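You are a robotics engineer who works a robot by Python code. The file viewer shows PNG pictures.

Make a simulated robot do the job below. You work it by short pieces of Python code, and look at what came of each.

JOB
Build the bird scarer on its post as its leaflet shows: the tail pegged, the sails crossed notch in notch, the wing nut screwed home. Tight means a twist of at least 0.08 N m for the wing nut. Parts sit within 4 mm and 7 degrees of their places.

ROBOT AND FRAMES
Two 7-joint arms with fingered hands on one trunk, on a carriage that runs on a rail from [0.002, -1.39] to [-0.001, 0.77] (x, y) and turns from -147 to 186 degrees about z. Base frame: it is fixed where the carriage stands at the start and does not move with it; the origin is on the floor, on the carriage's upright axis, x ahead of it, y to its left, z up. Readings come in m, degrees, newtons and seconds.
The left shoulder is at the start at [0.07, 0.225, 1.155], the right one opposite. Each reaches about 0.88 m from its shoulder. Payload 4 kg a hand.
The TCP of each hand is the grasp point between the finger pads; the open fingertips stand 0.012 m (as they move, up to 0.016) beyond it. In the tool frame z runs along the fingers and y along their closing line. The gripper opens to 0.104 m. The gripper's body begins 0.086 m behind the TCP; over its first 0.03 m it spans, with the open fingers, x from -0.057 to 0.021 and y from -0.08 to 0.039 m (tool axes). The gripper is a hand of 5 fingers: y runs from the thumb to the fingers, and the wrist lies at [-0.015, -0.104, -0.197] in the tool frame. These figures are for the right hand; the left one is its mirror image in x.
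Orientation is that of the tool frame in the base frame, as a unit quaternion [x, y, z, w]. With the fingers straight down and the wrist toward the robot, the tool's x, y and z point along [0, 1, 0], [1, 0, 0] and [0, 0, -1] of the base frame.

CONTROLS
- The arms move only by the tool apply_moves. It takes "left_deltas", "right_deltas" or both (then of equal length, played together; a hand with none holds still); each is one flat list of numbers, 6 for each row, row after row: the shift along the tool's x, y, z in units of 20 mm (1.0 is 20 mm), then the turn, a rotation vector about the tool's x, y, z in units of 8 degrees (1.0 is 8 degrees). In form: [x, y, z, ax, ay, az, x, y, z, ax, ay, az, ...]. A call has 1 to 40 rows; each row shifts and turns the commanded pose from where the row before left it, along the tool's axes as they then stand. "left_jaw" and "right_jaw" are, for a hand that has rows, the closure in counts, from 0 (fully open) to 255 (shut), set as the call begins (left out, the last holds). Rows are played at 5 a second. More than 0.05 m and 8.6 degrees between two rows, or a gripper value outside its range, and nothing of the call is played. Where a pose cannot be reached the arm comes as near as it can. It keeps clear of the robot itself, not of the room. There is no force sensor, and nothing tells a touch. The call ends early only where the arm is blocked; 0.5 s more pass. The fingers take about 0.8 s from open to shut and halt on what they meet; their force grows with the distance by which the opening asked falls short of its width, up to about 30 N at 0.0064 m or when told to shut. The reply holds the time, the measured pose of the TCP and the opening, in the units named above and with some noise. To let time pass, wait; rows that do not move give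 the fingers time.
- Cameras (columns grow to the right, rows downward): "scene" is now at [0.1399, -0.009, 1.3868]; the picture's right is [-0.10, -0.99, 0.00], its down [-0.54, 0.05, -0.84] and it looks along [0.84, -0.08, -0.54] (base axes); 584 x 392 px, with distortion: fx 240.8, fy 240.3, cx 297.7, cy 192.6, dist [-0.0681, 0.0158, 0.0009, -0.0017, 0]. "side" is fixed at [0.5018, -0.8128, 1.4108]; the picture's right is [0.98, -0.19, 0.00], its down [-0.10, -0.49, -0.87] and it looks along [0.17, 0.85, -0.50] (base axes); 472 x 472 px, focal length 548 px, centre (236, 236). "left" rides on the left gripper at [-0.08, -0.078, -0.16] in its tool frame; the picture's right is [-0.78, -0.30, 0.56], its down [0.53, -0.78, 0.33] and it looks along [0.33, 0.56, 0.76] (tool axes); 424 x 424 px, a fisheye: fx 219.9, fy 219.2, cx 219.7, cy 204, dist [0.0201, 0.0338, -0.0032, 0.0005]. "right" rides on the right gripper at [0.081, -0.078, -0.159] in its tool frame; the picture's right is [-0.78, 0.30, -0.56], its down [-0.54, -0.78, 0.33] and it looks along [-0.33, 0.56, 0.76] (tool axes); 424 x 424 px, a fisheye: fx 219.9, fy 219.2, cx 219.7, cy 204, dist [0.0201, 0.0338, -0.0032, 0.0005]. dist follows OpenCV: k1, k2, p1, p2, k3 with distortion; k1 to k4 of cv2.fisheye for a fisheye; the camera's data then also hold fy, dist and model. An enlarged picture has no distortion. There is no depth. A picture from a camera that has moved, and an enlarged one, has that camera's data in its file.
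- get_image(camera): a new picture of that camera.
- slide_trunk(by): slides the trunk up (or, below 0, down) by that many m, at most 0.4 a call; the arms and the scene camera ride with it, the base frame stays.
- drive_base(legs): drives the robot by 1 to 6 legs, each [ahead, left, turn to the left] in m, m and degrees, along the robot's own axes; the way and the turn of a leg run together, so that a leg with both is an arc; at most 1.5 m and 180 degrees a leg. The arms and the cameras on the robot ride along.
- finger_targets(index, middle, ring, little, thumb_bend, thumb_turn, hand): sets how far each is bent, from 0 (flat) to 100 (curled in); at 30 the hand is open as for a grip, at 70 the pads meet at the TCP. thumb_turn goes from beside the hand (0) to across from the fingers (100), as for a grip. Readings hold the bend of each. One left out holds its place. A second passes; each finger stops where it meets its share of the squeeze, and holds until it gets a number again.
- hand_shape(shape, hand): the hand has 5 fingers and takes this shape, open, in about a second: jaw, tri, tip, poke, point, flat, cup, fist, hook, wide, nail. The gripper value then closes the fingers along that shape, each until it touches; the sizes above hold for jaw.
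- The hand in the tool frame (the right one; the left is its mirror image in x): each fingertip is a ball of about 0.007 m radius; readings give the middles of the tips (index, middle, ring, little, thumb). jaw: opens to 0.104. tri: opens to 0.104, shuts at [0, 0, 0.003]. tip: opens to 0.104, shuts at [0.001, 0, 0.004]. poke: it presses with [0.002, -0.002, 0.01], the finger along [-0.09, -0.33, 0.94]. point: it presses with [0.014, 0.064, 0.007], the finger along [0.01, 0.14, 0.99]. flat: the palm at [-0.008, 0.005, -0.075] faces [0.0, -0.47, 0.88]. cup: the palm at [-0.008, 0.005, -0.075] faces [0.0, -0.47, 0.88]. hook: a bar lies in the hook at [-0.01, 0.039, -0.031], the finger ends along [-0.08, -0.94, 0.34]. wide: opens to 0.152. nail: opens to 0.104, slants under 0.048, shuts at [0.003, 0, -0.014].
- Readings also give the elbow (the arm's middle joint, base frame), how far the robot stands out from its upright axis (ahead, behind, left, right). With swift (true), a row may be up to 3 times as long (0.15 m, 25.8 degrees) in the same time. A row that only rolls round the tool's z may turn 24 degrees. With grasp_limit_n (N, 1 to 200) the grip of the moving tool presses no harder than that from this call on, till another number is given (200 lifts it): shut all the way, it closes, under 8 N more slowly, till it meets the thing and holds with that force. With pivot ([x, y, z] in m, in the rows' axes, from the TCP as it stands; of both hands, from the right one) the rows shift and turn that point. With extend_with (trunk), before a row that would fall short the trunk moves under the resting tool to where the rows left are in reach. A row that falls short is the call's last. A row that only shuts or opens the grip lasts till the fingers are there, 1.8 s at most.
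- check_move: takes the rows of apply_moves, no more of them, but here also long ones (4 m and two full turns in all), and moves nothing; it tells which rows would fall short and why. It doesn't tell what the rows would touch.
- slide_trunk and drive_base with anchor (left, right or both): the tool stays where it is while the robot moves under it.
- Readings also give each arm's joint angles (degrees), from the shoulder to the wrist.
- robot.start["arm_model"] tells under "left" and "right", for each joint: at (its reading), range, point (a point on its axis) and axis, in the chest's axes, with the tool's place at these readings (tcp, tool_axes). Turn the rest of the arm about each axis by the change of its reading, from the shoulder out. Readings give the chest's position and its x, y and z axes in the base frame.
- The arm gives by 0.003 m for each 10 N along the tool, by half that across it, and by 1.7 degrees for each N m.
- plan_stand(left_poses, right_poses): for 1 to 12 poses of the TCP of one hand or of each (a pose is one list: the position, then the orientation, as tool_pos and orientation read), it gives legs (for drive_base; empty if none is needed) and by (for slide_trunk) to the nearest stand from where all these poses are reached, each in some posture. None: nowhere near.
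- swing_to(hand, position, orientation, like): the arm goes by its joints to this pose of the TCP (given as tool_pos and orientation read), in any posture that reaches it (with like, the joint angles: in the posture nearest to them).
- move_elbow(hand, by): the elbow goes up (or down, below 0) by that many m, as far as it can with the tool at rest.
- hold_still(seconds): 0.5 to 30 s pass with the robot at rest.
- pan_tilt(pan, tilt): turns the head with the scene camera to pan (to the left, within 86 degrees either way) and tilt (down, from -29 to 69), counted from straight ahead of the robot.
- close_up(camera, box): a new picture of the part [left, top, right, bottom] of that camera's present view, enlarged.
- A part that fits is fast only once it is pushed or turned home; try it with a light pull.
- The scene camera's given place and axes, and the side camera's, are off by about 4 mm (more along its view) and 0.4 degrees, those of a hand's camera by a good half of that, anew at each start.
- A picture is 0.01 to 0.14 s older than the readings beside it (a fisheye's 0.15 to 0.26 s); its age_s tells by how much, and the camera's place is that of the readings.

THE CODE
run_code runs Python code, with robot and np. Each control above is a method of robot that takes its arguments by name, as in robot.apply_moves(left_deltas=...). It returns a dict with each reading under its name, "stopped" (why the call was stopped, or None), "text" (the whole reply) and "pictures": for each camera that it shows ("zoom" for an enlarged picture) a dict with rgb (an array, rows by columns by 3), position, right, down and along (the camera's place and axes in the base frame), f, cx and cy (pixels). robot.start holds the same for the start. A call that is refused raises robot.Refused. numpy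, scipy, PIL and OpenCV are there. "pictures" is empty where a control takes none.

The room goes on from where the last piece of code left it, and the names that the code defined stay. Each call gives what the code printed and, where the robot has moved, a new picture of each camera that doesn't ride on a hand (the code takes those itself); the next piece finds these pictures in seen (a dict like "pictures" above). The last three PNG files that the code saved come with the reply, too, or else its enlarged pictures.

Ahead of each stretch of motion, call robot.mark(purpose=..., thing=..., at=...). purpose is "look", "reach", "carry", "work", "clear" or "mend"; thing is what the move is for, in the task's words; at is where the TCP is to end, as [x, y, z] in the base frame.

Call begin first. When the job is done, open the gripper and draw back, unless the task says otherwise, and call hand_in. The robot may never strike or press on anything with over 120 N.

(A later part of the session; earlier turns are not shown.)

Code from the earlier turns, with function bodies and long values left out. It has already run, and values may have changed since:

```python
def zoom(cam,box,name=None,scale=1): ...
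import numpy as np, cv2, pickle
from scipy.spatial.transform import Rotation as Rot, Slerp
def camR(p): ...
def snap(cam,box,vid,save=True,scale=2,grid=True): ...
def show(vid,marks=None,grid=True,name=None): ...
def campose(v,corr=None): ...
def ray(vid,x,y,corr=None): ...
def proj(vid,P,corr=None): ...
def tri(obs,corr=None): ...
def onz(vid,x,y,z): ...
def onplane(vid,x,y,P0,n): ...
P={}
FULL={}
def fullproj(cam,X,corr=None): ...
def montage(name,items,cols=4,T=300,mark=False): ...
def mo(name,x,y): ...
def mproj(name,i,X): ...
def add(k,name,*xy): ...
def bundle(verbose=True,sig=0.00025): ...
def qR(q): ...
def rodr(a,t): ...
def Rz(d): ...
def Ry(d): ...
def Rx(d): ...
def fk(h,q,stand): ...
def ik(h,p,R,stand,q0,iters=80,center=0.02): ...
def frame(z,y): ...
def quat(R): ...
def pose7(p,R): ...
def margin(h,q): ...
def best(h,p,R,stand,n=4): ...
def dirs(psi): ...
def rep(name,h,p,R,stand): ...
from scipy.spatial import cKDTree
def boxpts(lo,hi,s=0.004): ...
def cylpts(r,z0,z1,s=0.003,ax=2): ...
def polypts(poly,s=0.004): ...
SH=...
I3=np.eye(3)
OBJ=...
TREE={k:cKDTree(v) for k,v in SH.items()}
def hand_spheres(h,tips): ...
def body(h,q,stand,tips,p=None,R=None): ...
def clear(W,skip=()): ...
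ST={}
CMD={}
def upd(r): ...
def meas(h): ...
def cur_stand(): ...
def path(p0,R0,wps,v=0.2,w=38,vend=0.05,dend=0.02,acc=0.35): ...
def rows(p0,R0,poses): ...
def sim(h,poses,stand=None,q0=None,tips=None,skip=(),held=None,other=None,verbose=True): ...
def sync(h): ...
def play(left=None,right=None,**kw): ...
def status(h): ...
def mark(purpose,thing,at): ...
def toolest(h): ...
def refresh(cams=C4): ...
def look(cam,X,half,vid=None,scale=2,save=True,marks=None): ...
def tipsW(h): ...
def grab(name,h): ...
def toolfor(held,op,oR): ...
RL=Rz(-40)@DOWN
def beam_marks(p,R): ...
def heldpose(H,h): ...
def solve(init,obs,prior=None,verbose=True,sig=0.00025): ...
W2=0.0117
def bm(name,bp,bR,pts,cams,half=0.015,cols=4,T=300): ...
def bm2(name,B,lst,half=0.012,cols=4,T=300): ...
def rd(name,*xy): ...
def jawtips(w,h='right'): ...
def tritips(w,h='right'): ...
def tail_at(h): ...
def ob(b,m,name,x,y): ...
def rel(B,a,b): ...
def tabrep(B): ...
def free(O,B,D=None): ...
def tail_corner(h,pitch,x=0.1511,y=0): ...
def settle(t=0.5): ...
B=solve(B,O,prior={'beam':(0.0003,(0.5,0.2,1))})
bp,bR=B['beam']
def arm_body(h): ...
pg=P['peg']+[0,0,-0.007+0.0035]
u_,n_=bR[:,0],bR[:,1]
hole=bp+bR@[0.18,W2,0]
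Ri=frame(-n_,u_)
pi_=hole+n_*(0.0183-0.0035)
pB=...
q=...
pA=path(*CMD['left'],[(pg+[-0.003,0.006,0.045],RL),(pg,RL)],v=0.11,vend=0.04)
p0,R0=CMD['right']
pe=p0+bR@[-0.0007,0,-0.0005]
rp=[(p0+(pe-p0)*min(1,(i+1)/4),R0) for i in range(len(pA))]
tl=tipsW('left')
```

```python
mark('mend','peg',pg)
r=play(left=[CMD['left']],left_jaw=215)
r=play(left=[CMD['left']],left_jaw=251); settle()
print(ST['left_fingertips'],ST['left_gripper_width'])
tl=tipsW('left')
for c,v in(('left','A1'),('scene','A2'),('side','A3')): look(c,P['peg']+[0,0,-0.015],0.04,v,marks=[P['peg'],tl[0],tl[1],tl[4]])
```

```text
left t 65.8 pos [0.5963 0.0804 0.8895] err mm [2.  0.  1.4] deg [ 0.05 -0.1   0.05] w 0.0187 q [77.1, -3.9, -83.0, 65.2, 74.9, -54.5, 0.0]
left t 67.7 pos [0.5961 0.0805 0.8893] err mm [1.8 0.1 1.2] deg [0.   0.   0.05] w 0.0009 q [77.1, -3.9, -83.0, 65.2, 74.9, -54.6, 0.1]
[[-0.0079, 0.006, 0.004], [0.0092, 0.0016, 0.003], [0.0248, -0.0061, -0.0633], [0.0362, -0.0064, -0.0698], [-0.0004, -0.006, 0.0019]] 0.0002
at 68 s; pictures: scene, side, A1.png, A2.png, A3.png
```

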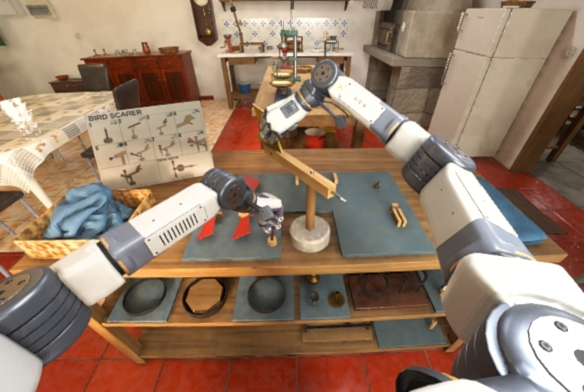

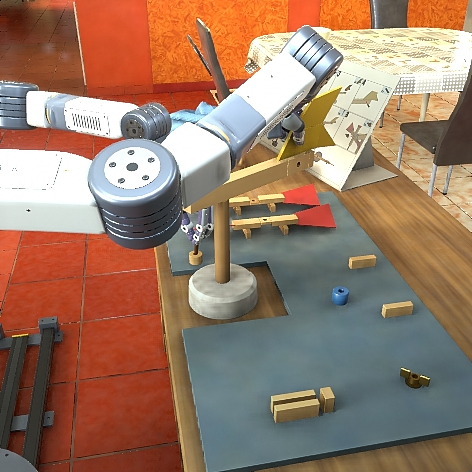

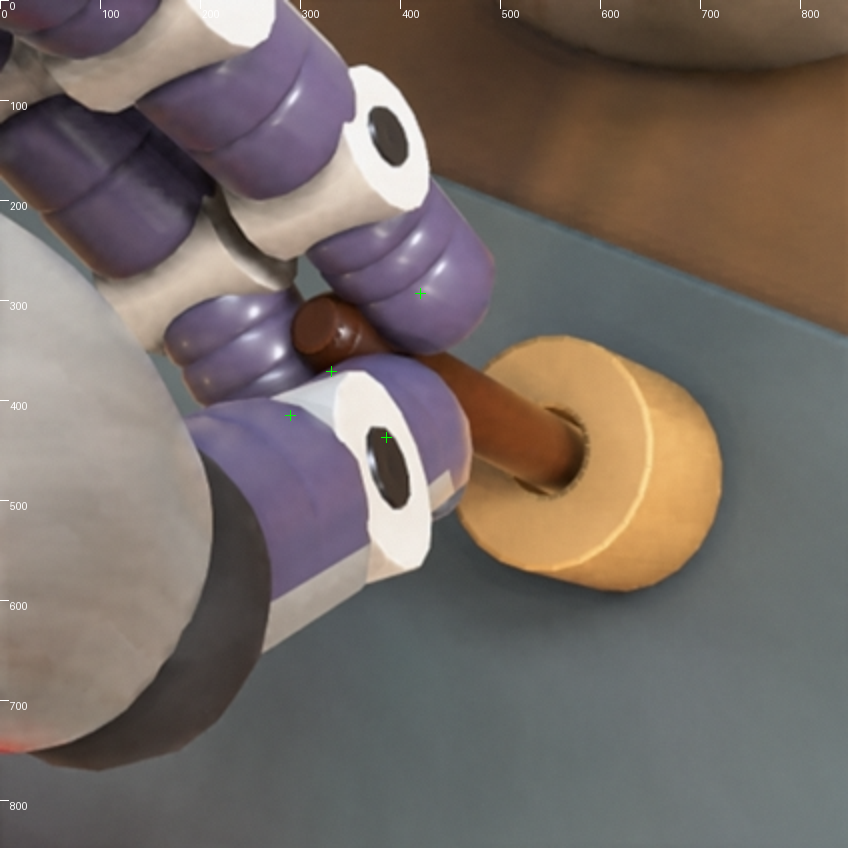

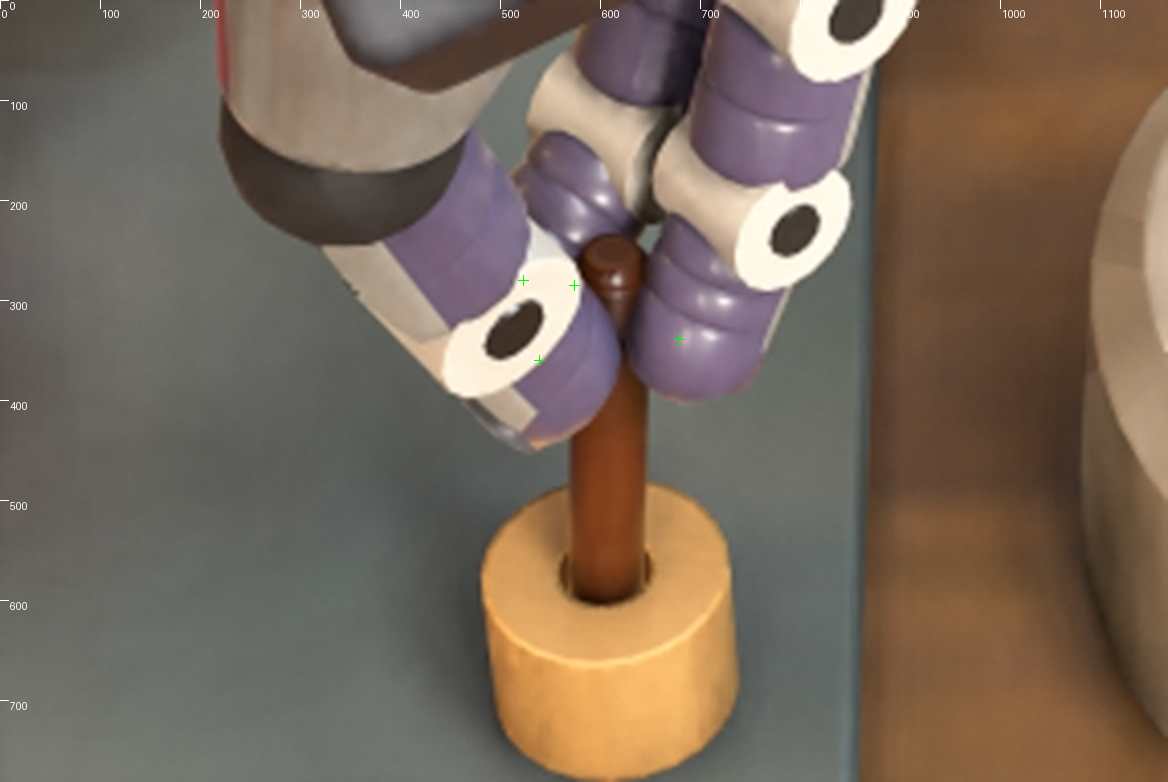

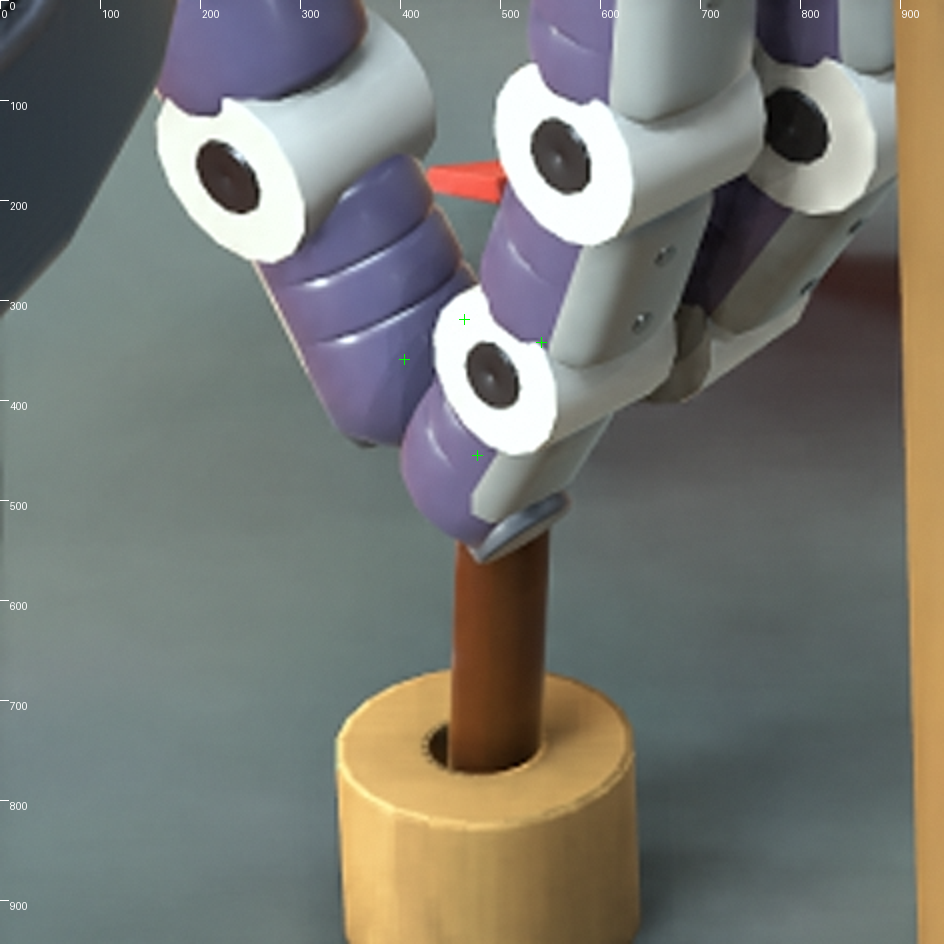

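```python
mark('carry','peg',pi_)
p0,R0=CMD['left']
r=play(left=path(p0,R0,[(p0+R0@[0,-0.002,-0.013],R0)],v=0.03,vend=0.03)); settle(0.8)
print(ST['left_fingertips'],ST['left_gripper_width'])
tl=tipsW('left')
for c,v in(('left','A1'),('scene','A2'),('side','A3')): look(c,P['peg']+[0,0,-0.012],0.04,v,marks=[P['peg']+[0,0,0.013],tl[0],tl[1],tl[4]])
```

```text
left t 69.2 pos [0.594  0.0822 0.9015] err mm [1.2 0.5 0.4] deg [0.   0.   0.05] w 0.0002 q [80.5, -3.1, -86.0, 66.2, 78.7, -53.2, 1.2]
[[-0.0079, 0.006, 0.004], [0.0092, 0.0016, 0.003], [0.025, -0.0047, -0.0642], [0.0366, -0.006, -0.0695], [-0.0004, -0.006, 0.0019]] 0.0002
at 70 s; pictures: scene, side, A1.png, A2.png, A3.png
```

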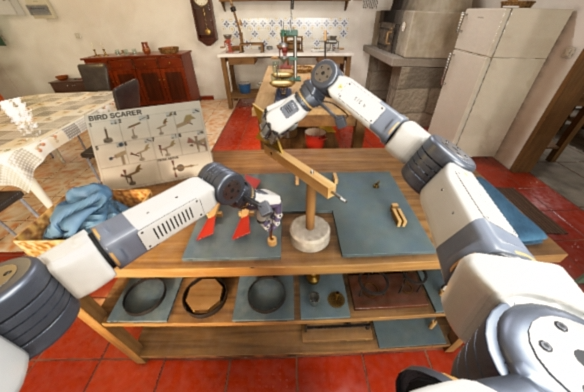

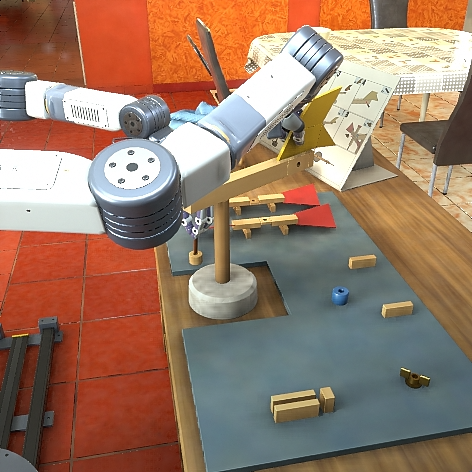

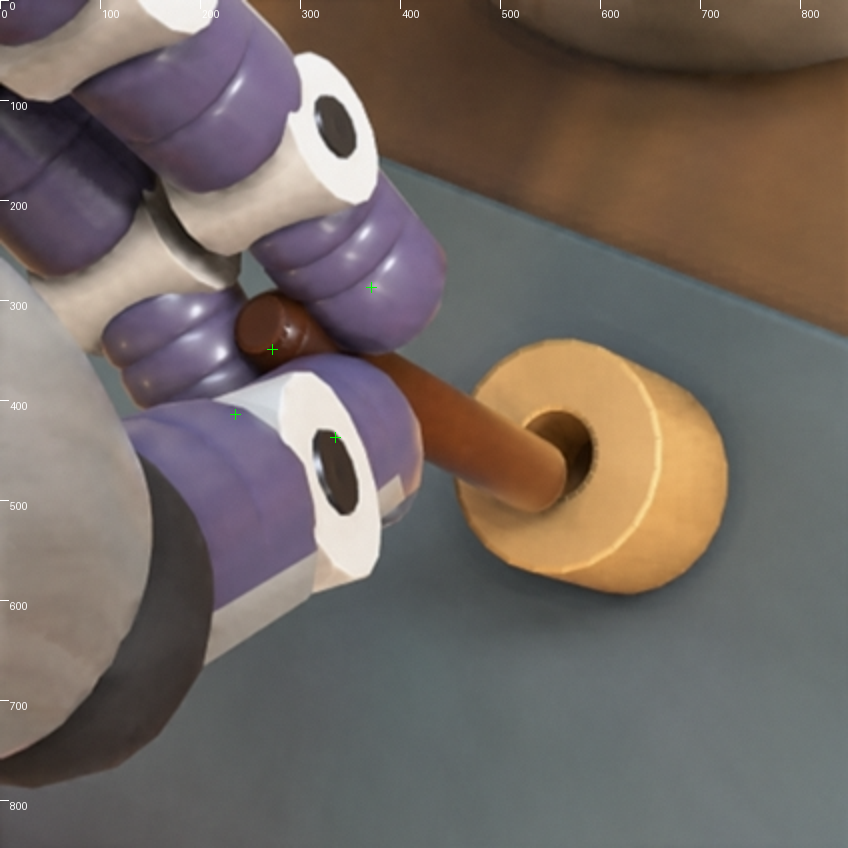

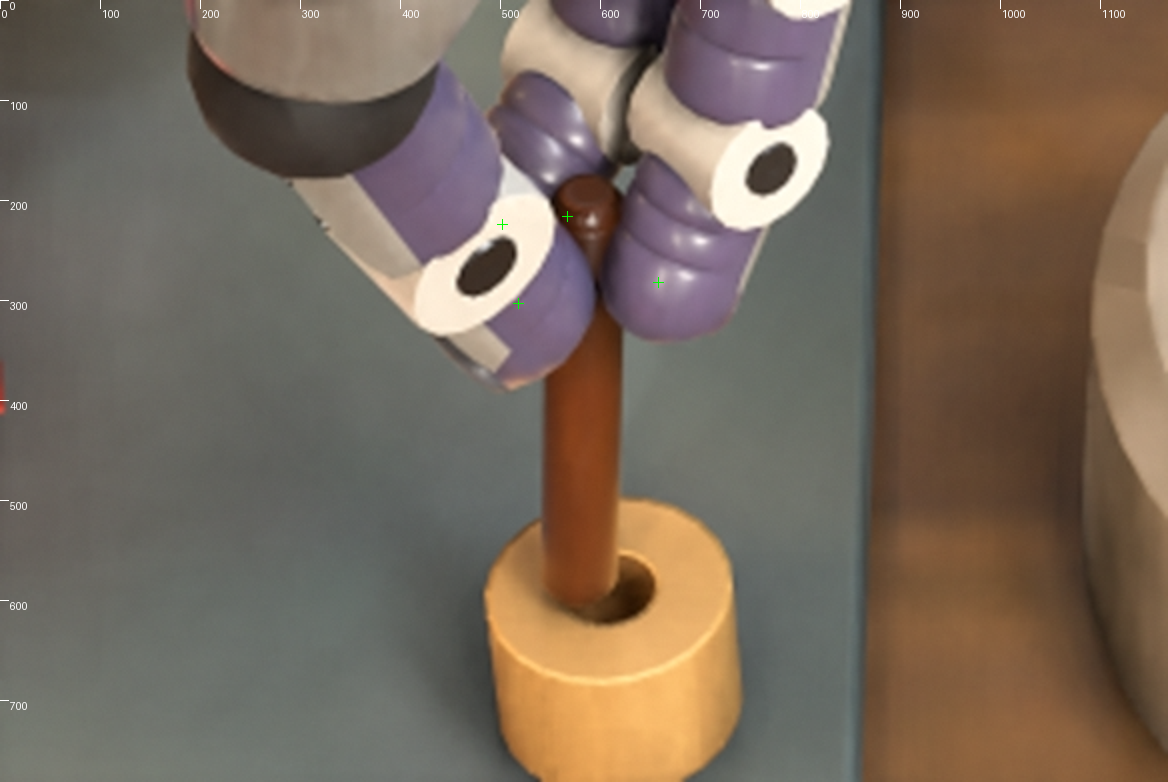

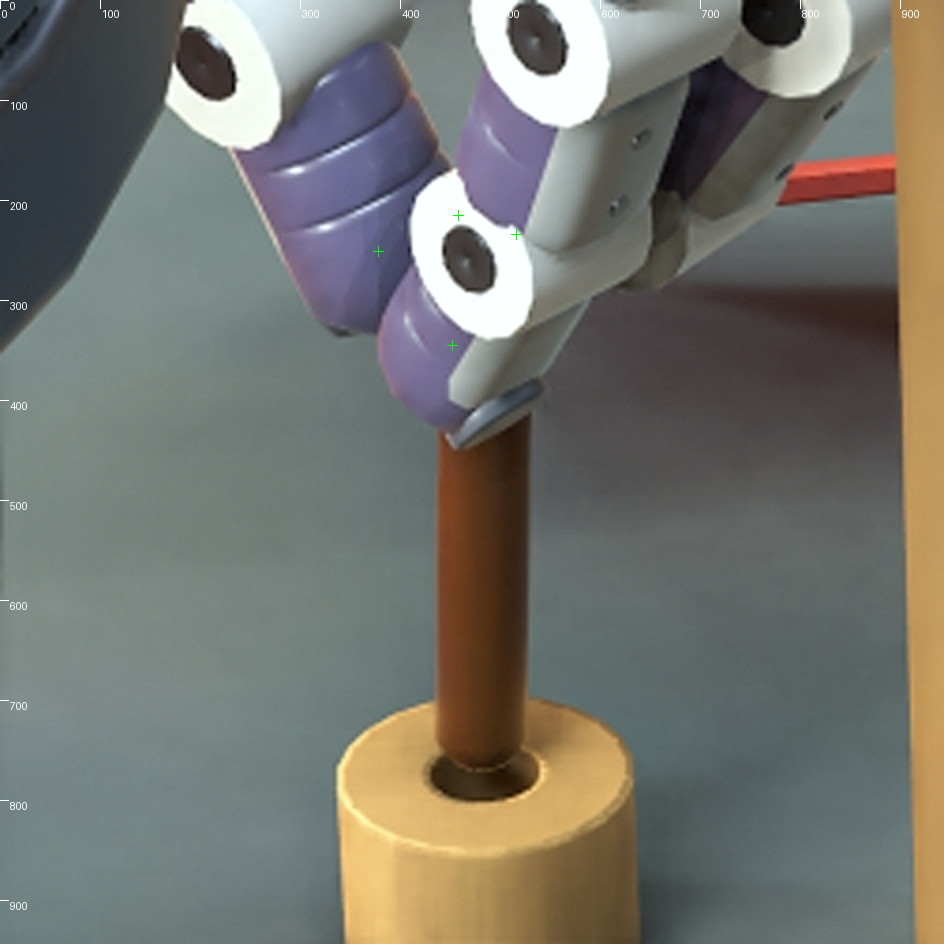

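```python
AX=('line',(0,0,0),(0,0,-0.03))
O=[('peg',(0,0,0),('A1',258,327)),('peg',(0,0,0),('A2',588,197)),('peg',AX,('A3',484.5,450)),('peg',AX,('A3',481,720)),('peg',AX,('A2',584,400)),('peg',AX,('A2',581,560)),('peg',AX,('A1',462,440)),('peg',AX,('A1',520,472))]
B=solve({'peg':(P['peg']+[0,0,0.013],I3)},O,prior={'peg':(0.005,(10,10,0.01))})
tp0,pR=B['peg']
def along(o,p0,ax):
    p,d=ray(*o); M=np.c_[ax,-d]; t=np.linalg.lstsq(M,p-p0,rcond=None)[0]; return t[0]
print([along(o,tp0,-pR[:,2]) for o in(('A3',481,769),('A2',580,608),('A1',557,493))])
p0,R0=CMD['left']; print('top in hand',R0.T@(tp0-p0),'axis',R0.T@-pR[:,2])
```

```text
res mm [0.01 0.02 0.01 0.01 0.01 0.02 0.02 0.01]
 cam left [ 0.  -0.4  0. ] [-0.01 -0.   -0.01]
 cam scene [-0.   0.1 -0. ] [0.01 0.   0.01]
 cam side [-0.  0.  0.] [0. 0. 0.]
  peg [0.5965 0.0787 0.9051] ypr [0.1  2.31 4.74] d [ 2.2 -1.7  0.4] [ 4.7  2.3 -0. ] sd [0.5  0.49 0.87] [0.28 0.71 0.01]
[np.float64(0.05720575442074555), np.float64(0.058110723307898994), np.float64(0.060058784620863954)]
top in hand [ 0.0001  0.0048 -0.0039] axis [ 0.0372 -0.084   0.9958]
at 70 s; pictures: none, as the robot has not moved
```

```python
PL=0.056
SH['peg']=cylpts(0.004,-PL,0); TREE['peg']=cKDTree(SH['peg']); OBJ['peg']=('peg',tp0,pR)
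HP=grab('peg','left')
def align(R,a_local,target):
    a=R@a_local; v=np.cross(a,target); s=np.linalg.norm(v)
    return R if s<1e-9 else rodr(v/s,np.arctan2(s,a@target))@R
def peg_tool(gap,roll,off=(0,0)):
    R=rodr(-n_,np.radians(roll))@frame(-n_,u_); R=align(R,HP[2][:,2],n_)
    top=hole+n_*(gap+PL)+u_*off[0]+bR[:,2]*off[1]
    return top-R@HP[1],R
for roll in(-35,-20,0,20,35):
    pe,Re=peg_tool(0.012,roll); print(roll,(Re@[0.015,-0.104,-0.197]+pe).round(3))
    pB=path(p0,R0,[(p0+[0,0,0.03],R0),([0.62,0.17,1.0],Slerp([0,1],Rot.from_matrix(np.array([R0,Re])))(0.55).as_matrix()),(pe+n_*0.02,Re),(pe,Re)])
    q=sim('left',pB+[peg_tool(-0.039,roll)],other=arm_body('right'),held=HP)
```

```text
-35 [0.539 0.225 1.085]
left 25 rows; ik err 0.0000 margin (np.float64(9.7554086361584), 24, array([ 67., -13., -56.,  49.,  42., -33., 125.])) end q [ 67. -13. -56.  49.  42. -33. 125.] elbow [0.269 0.291 1.037]
  clear: {'post': (57, 0, 23), 'beam': (2, 24, 30), 'tail': (11, 24, 30), 'otherarm': (19, 24, 52), 'held-post': (52, 0, 10), 'held-beam': (1, 24, 15), 'held-tail': (1, 24, 29), 'held-s2': (56, 0, 6), 'held-room': (29, 0, 2)}
-20 [0.53  0.219 1.054]
left 24 rows; ik err 0.0000 margin (np.float64(7.389951633476317), 23, array([ 59., -16., -47.,  51.,  26., -26., 116.])) end q [ 59. -16. -47.  51.  26. -26. 116.] elbow [0.256 0.271 1.001]
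  clear: {'post': (57, 0, 23), 'beam': (2, 23, 23), 'tail': (11, 23, 30), 'otherarm': (20, 23, 23), 'held-post': (52, 0, 10), 'held-beam': (0, 23, 15), 'held-tail': (1, 23, 29), 'held-s2': (56, 0, 6), 'held-room': (29, 0, 2)}
0 [0.529 0.218 1.01 ]
left 22 rows; ik err 0.0000 margin (np.float64(3.22214363188343), 21, array([ 52., -20., -37.,  47.,  27.,  -9.,  85.])) end q [ 52. -20. -37.  47.  27.  -9.  85.] elbow [0.245 0.241 0.975]
  clear: {'post': (58, 0, 23), 'beam': (2, 21, 23), 'tail': (11, 21, 30), 'otherarm': (18, 21, 23), 'held-post': (52, 0, 10), 'held-beam': (1, 21, 14), 'held-tail': (2, 21, 28), 'held-s2': (56, 0, 6), 'held-room': (29, 0, 2)}
20 [0.54  0.225 0.968]
left 21 rows; ik err 0.0978 margin (np.float64(1.0), 20, array([ 50., -22., -16.,  37., 126., -17., -51.])) end q [ 50. -22. -16.  37. 126. -17. -51.] elbow [0.24  0.232 0.968]
  clear: {'post': (57, 0, 23), 'beam': (2, 20, 30), 'tail': (11, 20, 30), 's1': (60, 20, 59), 's2': (55, 20, 0), 'otherarm': (18, 20, 23), 'held-post': (52, 0, 10), 'held-beam': (1, 20, 15), 'held-tail': (1, 20, 29), 'held-s2': (56, 0, 6), 'held-room': (29, 0, 2)}
35 [0.556 0.236 0.941]
left 21 rows; ik err 0.1264 margin (np.float64(1.0), 17, array([ 45., -22., -11.,  43., 125., -32., -61.])) end q [ 59. -22.  -7.  17. 143. -37. -84.] elbow [0.263 0.248 1.01 ]
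  clear: {'post': (57, 0, 23), 'beam': (2, 20, 23), 'tail': (11, 20, 30), 's1': (29, 19, 0), 's2': (31, 20, 0), 'room': (48, 20, 59), 'otherarm': (18, 20, 23), 'held-post': (52, 0, 10), 'held-beam': (1, 20, 15), 'held-tail': (1, 20, 29), 'held-s2': (56, 0, 6), 'held-room': (28, 0, 2)}
at 70 s; pictures: none, as the robot has not moved
```

```python
ROLL=-25
pe,Re=peg_tool(0.010,ROLL)
pB=path(p0,R0,[(p0+[0,0,0.03],R0),([0.62,0.17,1.0],Slerp([0,1],Rot.from_matrix(np.array([R0,Re])))(0.55).as_matrix()),(pe+n_*0.02,Re),(pe,Re)],v=0.15,w=36,vend=0.04)
t=robot.check_move(left_deltas=rows(p0,R0,pB+path(pe,Re,[peg_tool(-0.039,ROLL)])))['text']; print(t); assert t.startswith('every')
mark('carry','peg',peg_tool(-0.039,ROLL)[0])
r=play(left=pB); settle(); print(ST['left_fingertips'])
B={'peg':heldpose(HP,'left'),'beam':(bp,bR)}
pm=B['peg'][0]-B['peg'][1][:,2]*0.045
mk=[B['peg'][0],B['peg'][0]-B['peg'][1][:,2]*PL,hole]
look('left',pm,0.05,'A1',marks=mk); look('scene',pm,0.045,'A2',marks=mk); look('right',pm,0.06,'A3',marks=mk)
```

```text
every row is in reach
left fingertips at the last pose, as now bent (base frame): [[0.772, 0.09, 1.036], [0.762, 0.084, 1.021], [0.709, 0.128, 1.011], [0.701, 0.128, 1.0], [0.759, 0.082, 1.033]]
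left t 75.3 pos [0.7341 0.1289 1.0299] err mm [-0.3  0.5  0.1] deg [ 0.06 -0.   -0.13] w 0.0001 q [62.8, -3.1, -59.5, 63.0, 33.4, -29.7, 129.6]
[[-0.0078, 0.0022, 0.0037], [0.009, 0.0003, 0.0021], [0.0259, -0.0052, -0.0654], [0.0366, -0.006, -0.0695], [-0.001, -0.0025, 0.0006]]
at 76 s; pictures: scene, side, A1.png, A2.png, A3.png
```

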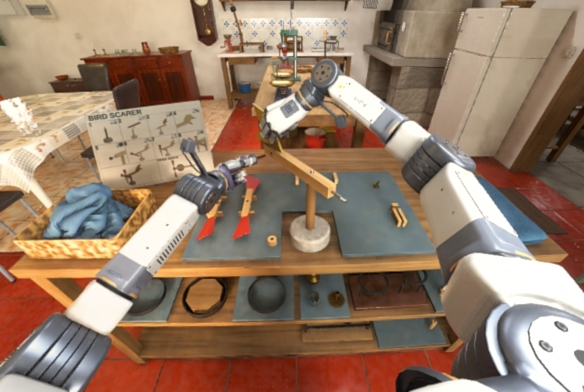

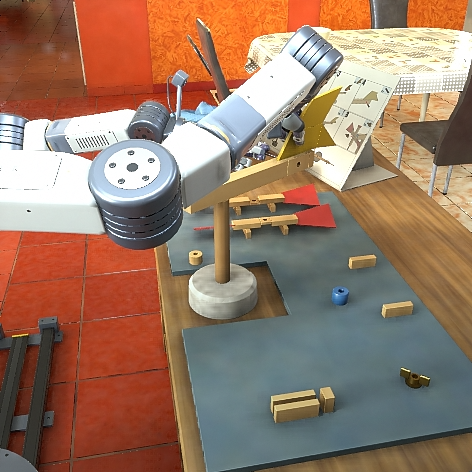

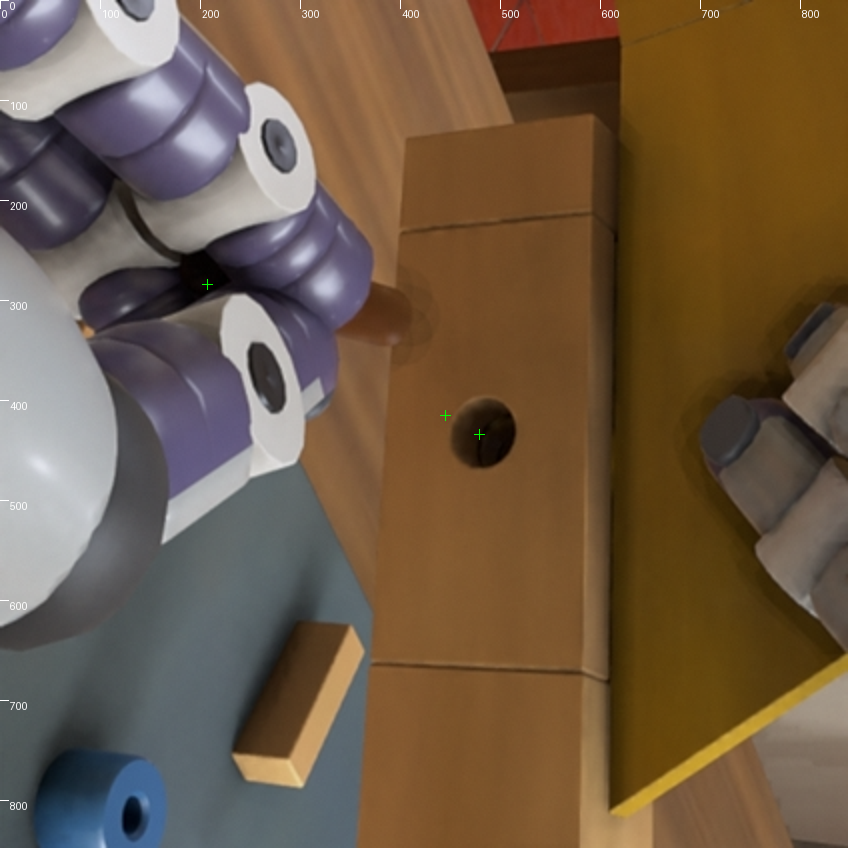

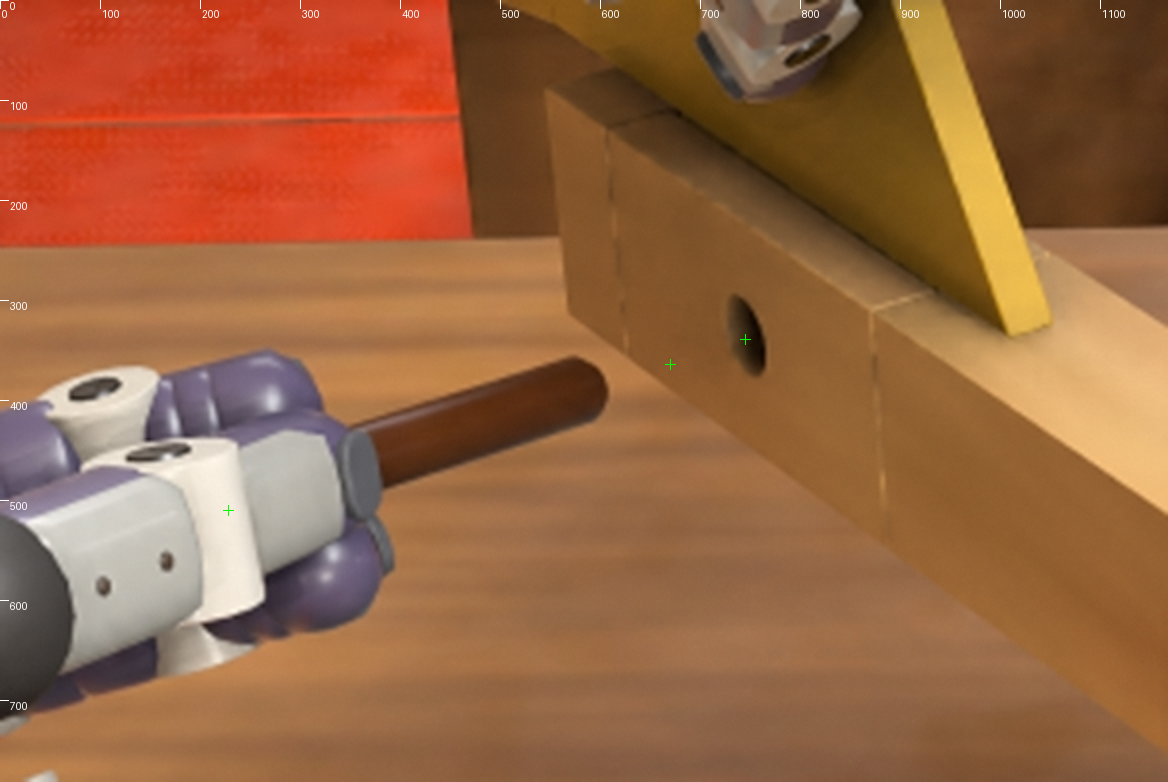

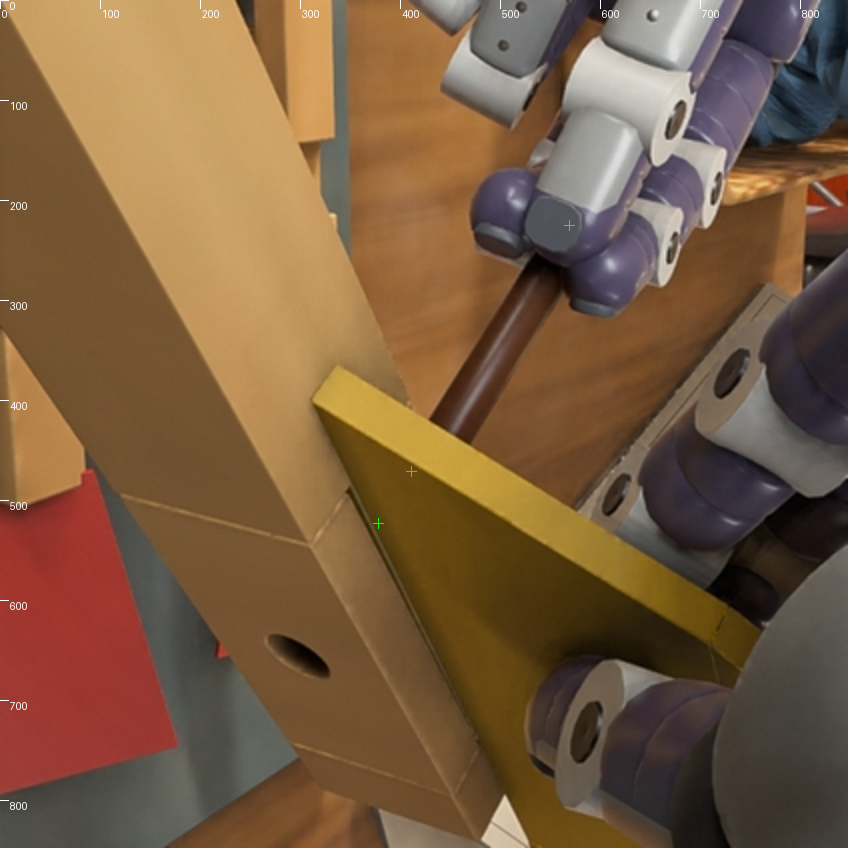

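```python
TIPC=(0,0,-PL+0.0036)   # centre of the rounded end
O=[('peg',TIPC,('A1',383,314)),('peg',TIPC,('A2',576,390)),('peg',AX,('A2',400,447)),('peg',AX,('A2',550,398)),('peg',AX,('A3',539,284)),('peg',AX,('A3',455,423)),('peg',AX,('A1',356,305)),
   ('beam',(0.18,W2,0),('A1',483,432)),('beam',(0.18,W2,0),('A2',746.5,335)),('beam',(0.18,-W2,0),('A3',297,655)),('beam',(0.225,W2,0.015),('A1',594,114)),('beam',(0.225,W2,-0.015),('A1',406,138)),('beam',(0.15,-W2,0.015),('A3',313,545)),('beam',(0.225,W2,-0.015),('A2',568,314))]
B=solve(B,O,prior={'peg':(0.005,(15,15,0.01)),'beam':(0.0003,(0.5,0.2,0.6))})
def pegrep(B):
    p,R=rel(B,'peg','beam'); tip=p-R[:,2]*PL; print('tip-hole (u,n,z)',((tip-[0.18,W2,0])*1000).round(2),'axis tilt u,z deg',np.degrees(np.arcsin(-R[[0,2],2])).round(1))
    p0,R0=CMD['left']; print('top in hand',R0.T@(B['peg'][0]-p0),'axis',R0.T@-B['peg'][1][:,2])
pegrep(B)
```

```text
res mm [0.22 0.12 0.07 0.13 0.04 0.08 0.06 0.3  0.16 0.09 0.26 0.15 0.2  0.21]
 cam left [-0.3  0.3  0.2] [-0.    0.01  0.01]
 cam right [ 0.2 -0.4 -0.1] [ 0.   -0.01 -0.02]
 cam scene [-0.1 -0.  -0.1] [-0.    0.01 -0.  ]
  peg [0.7364 0.1363 1.0268] ypr [ 60.21  65.66 -73.07] d [ 1.6 -1.7  1.2] [ -7.4 -10.8   0. ] sd [1.86 1.16 0.87] [1.4  2.23 0.01]
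  beam [ 0.6287 -0.0303  1.0349] ypr [33.66  2.18 -0.05] d [ 0.1 -0.   0.1] [ 0.1 -0.1 -0. ] sd [0.27 0.29 0.28] [0.39 0.12 0.15]
tip-hole (u,n,z) [13.03 12.77 -7.48] axis tilt u,z deg [11.2 -6.5]
top in hand [-0.0003  0.0072 -0.0049] axis [0.0586 0.142  0.9881]
at 76 s; pictures: none, as the robot has not moved
```

```python
bp,bR=B['beam']; OBJ['beam']=('beam',bp,bR); u_,n_=bR[:,0],bR[:,1]; hole=bp+bR@[0.18,W2,0]
OBJ['peg']=('peg',)+B['peg']; HP=grab('peg','left')
def peg_tool(gap,R,off=(0,0)):
    R=align(R,HP[2][:,2],n_); top=hole+n_*(gap+PL)+u_*off[0]+bR[:,2]*off[1]
    return top-R@HP[1],R
p0,R0=CMD['left']; pe,Re=peg_tool(0.003,R0)
pB=path(p0,R0,[(pe+n_*0.004,Re),(pe,Re)],v=0.04,w=18,vend=0.02,dend=0.004)
full=pB+path(pe,Re,[peg_tool(-0.039,Re)])
sim('left',full,other=arm_body('right'),held=HP)
t=robot.check_move(left_deltas=rows(p0,R0,full))['text']; print(t); assert t.startswith('every')
r=play(left=pB+[pB[-1]]); refresh(); print(ST['left_fingertips'])
B={'peg':heldpose(HP,'left'),'beam':(bp,bR)}
pm=B['peg'][0]-B['peg'][1][:,2]*0.04
mk=[B['peg'][0],B['peg'][0]-B['peg'][1][:,2]*(PL-0.0036),hole]
look('left',pm,0.035,'A1',marks=mk); look('scene',pm,0.04,'A2',marks=mk); look('right',pm,0.045,'A3',marks=mk)
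```

```text
left 10 rows; ik err 0.0000 margin (np.float64(11.944313377070246), 9, array([ 69., -11., -64.,  41.,  93., -16.,  76.])) end q [ 69. -11. -64.  41.  93. -16.  76.] elbow [0.269 0.303 1.041]
  clear: {'beam': (2, 9, 23), 'tail': (11, 9, 23), 'otherarm': (16, 9, 23), 'held-beam': (0, 7, 23), 'held-tail': (0, 8, 18)}
every row is in reach
left fingertips at the last pose, as now bent (base frame): [[0.766, 0.086, 1.038], [0.757, 0.081, 1.024], [0.716, 0.133, 1.004], [0.709, 0.134, 0.994], [0.758, 0.084, 1.034]]
left t 77.3 pos [0.736  0.1216 1.0328] err mm [0.4 0.4 1.2] deg [0.3  0.19 0.06] w 0.0001 q [71.2, -1.0, -75.1, 53.2, 92.1, -12.2, 89.4]
[[-0.0078, 0.003, 0.0034], [0.009, 0.0003, 0.0021], [0.0259, -0.0052, -0.0654], [0.0366, -0.006, -0.0695], [-0.001, -0.0025, 0.0006]]
at 77 s; pictures: scene, side, A1.png, A2.png, A3.png
```

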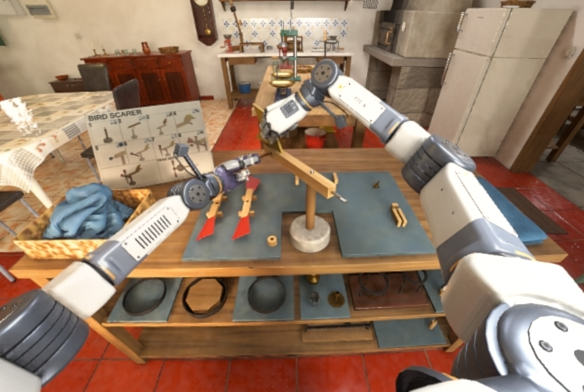

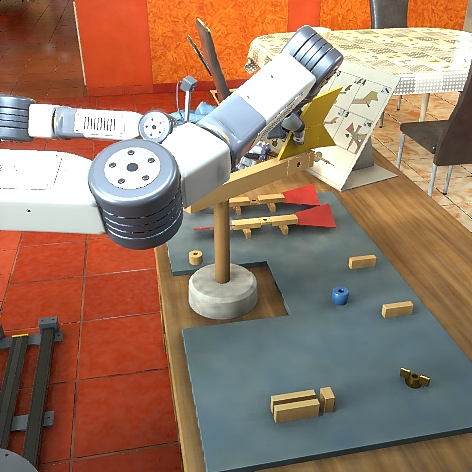

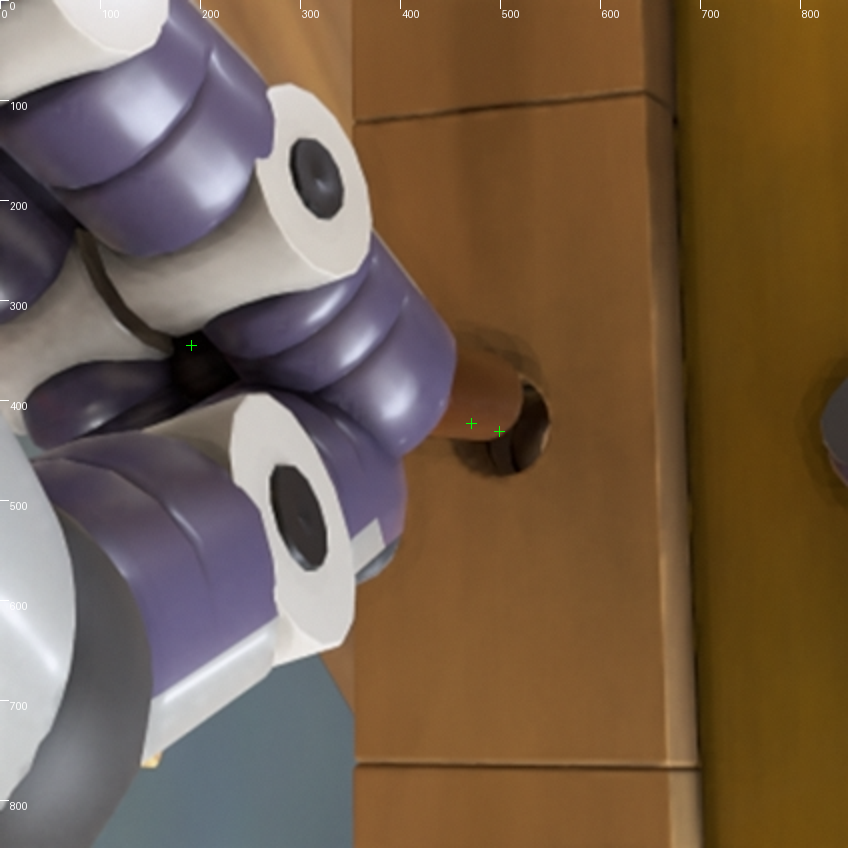

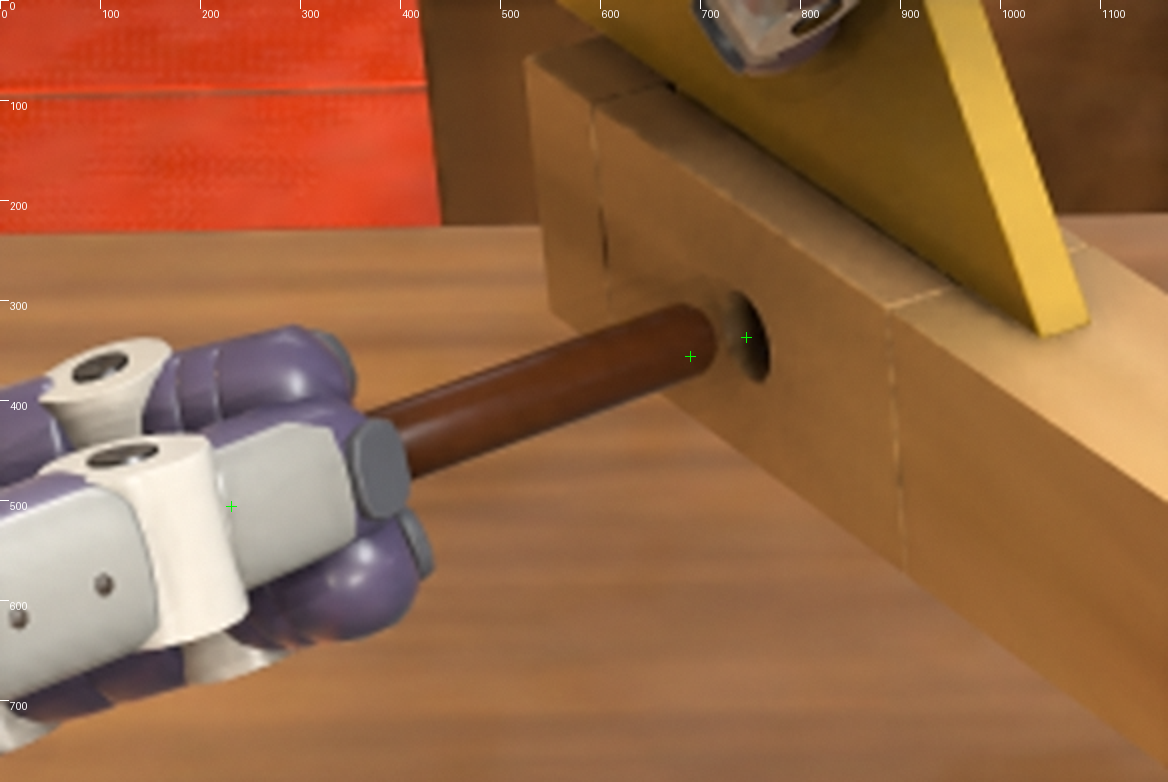

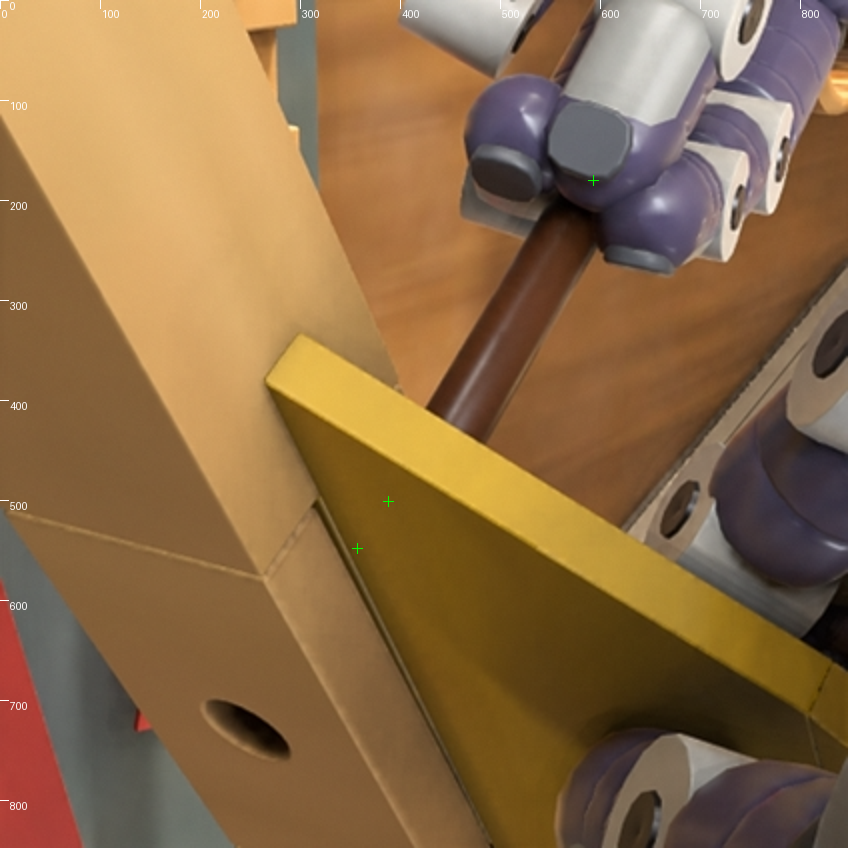

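```python
O=[('peg',TIPC,('A1',481,399)),('peg',TIPC,('A2',682,339)),('peg',AX,('A2',430,434)),('peg',AX,('A2',650,351)),('peg',AX,('A3',553,251)),('peg',AX,('A3',460,421)),('peg',(0,0,0),('A1',198,360)),
   ('beam',(0.18,W2,0),('A1',504,427)),('beam',(0.18,W2,0),('A2',747,336)),('beam',(0.18,-W2,0),('A3',245,730)),('beam',(0.21,W2,0.015),('A1',645,91)),('beam',(0.15,W2,-0.015),('A1',353,765)),('beam',(0.15,-W2,0.015),('A3',265,578)),('beam',(0.225,W2,-0.015),('A2',550,313))]
B=solve(B,O,prior={'peg':(0.005,(15,15,0.01)),'beam':(0.0003,(0.5,0.2,0.6))}); pegrep(B)
```

```text
res mm [0.19 0.09 0.04 0.01 0.04 0.21 0.05 0.32 0.04 0.09 0.13 0.13 0.08 0.11]
 cam left [-0.3 -0.1  0.1] [ 0.01  0.   -0.02]
 cam right [ 0.1 -0.2 -0.3] [-0.02  0.    0.  ]
 cam scene [-0.  0. -0.] [0. 0. 0.]
  peg [0.7381 0.1274 1.0285] ypr [ 35.73  67.28 -91.61] d [-1.1  1.1 -0.1] [-3.5 -0.8  0. ] sd [0.51 0.35 0.58] [0.33 0.4  0.01]
  beam [ 0.6287 -0.0303  1.035 ] ypr [33.64  2.18  0.1 ] d [ 0. -0.  0.] [ 0.1  0.  -0. ] sd [0.27 0.29 0.27] [0.4  0.12 0.16]
tip-hole (u,n,z) [1.98 3.11 1.1 ] axis tilt u,z deg [3.5 0.9]
top in hand [-0.0001  0.0057 -0.0047] axis [0.0208 0.1917 0.9812]
at 77 s; pictures: none, as the robot has not moved
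```

```python
OBJ['peg']=('peg',)+B['peg']; HP=grab('peg','left')
p0,R0=CMD['left']; pa,Re=peg_tool(0.0012,R0); pe,_=peg_tool(-0.006,Re)
r=play(left=path(p0,R0,[(pa,Re),(pe,Re)],v=0.014,w=7,vend=0.014)+[(pe,Re)]); refresh(); print(ST['left_fingertips'])
B={'peg':heldpose(HP,'left'),'beam':(bp,bR)}
pm=B['peg'][0]-B['peg'][1][:,2]*0.035
mk=[B['peg'][0],B['peg'][0]-B['peg'][1][:,2]*0.025,hole]
look('left',pm,0.035,'A1',marks=mk); look('scene',pm,0.04,'A2',marks=mk); look('right',pm,0.045,'A3',marks=mk+[bp+bR@[0.18,-W2,0]])
```

```text
left t 79.0 pos [0.7418 0.1154 1.0321] err mm [0.4 0.8 1.1] deg [-0.15 -0.03  0.09] w 0.0001 q [71.1, -4.1, -72.3, 46.3, 113.6, -17.0, 64.6]
[[-0.0078, 0.003, 0.0034], [0.009, 0.0003, 0.0021], [0.0259, -0.0052, -0.0654], [0.0366, -0.006, -0.0695], [-0.001, -0.0025, 0.0006]]
at 79 s; pictures: scene, side, A1.png, A2.png, A3.png
```

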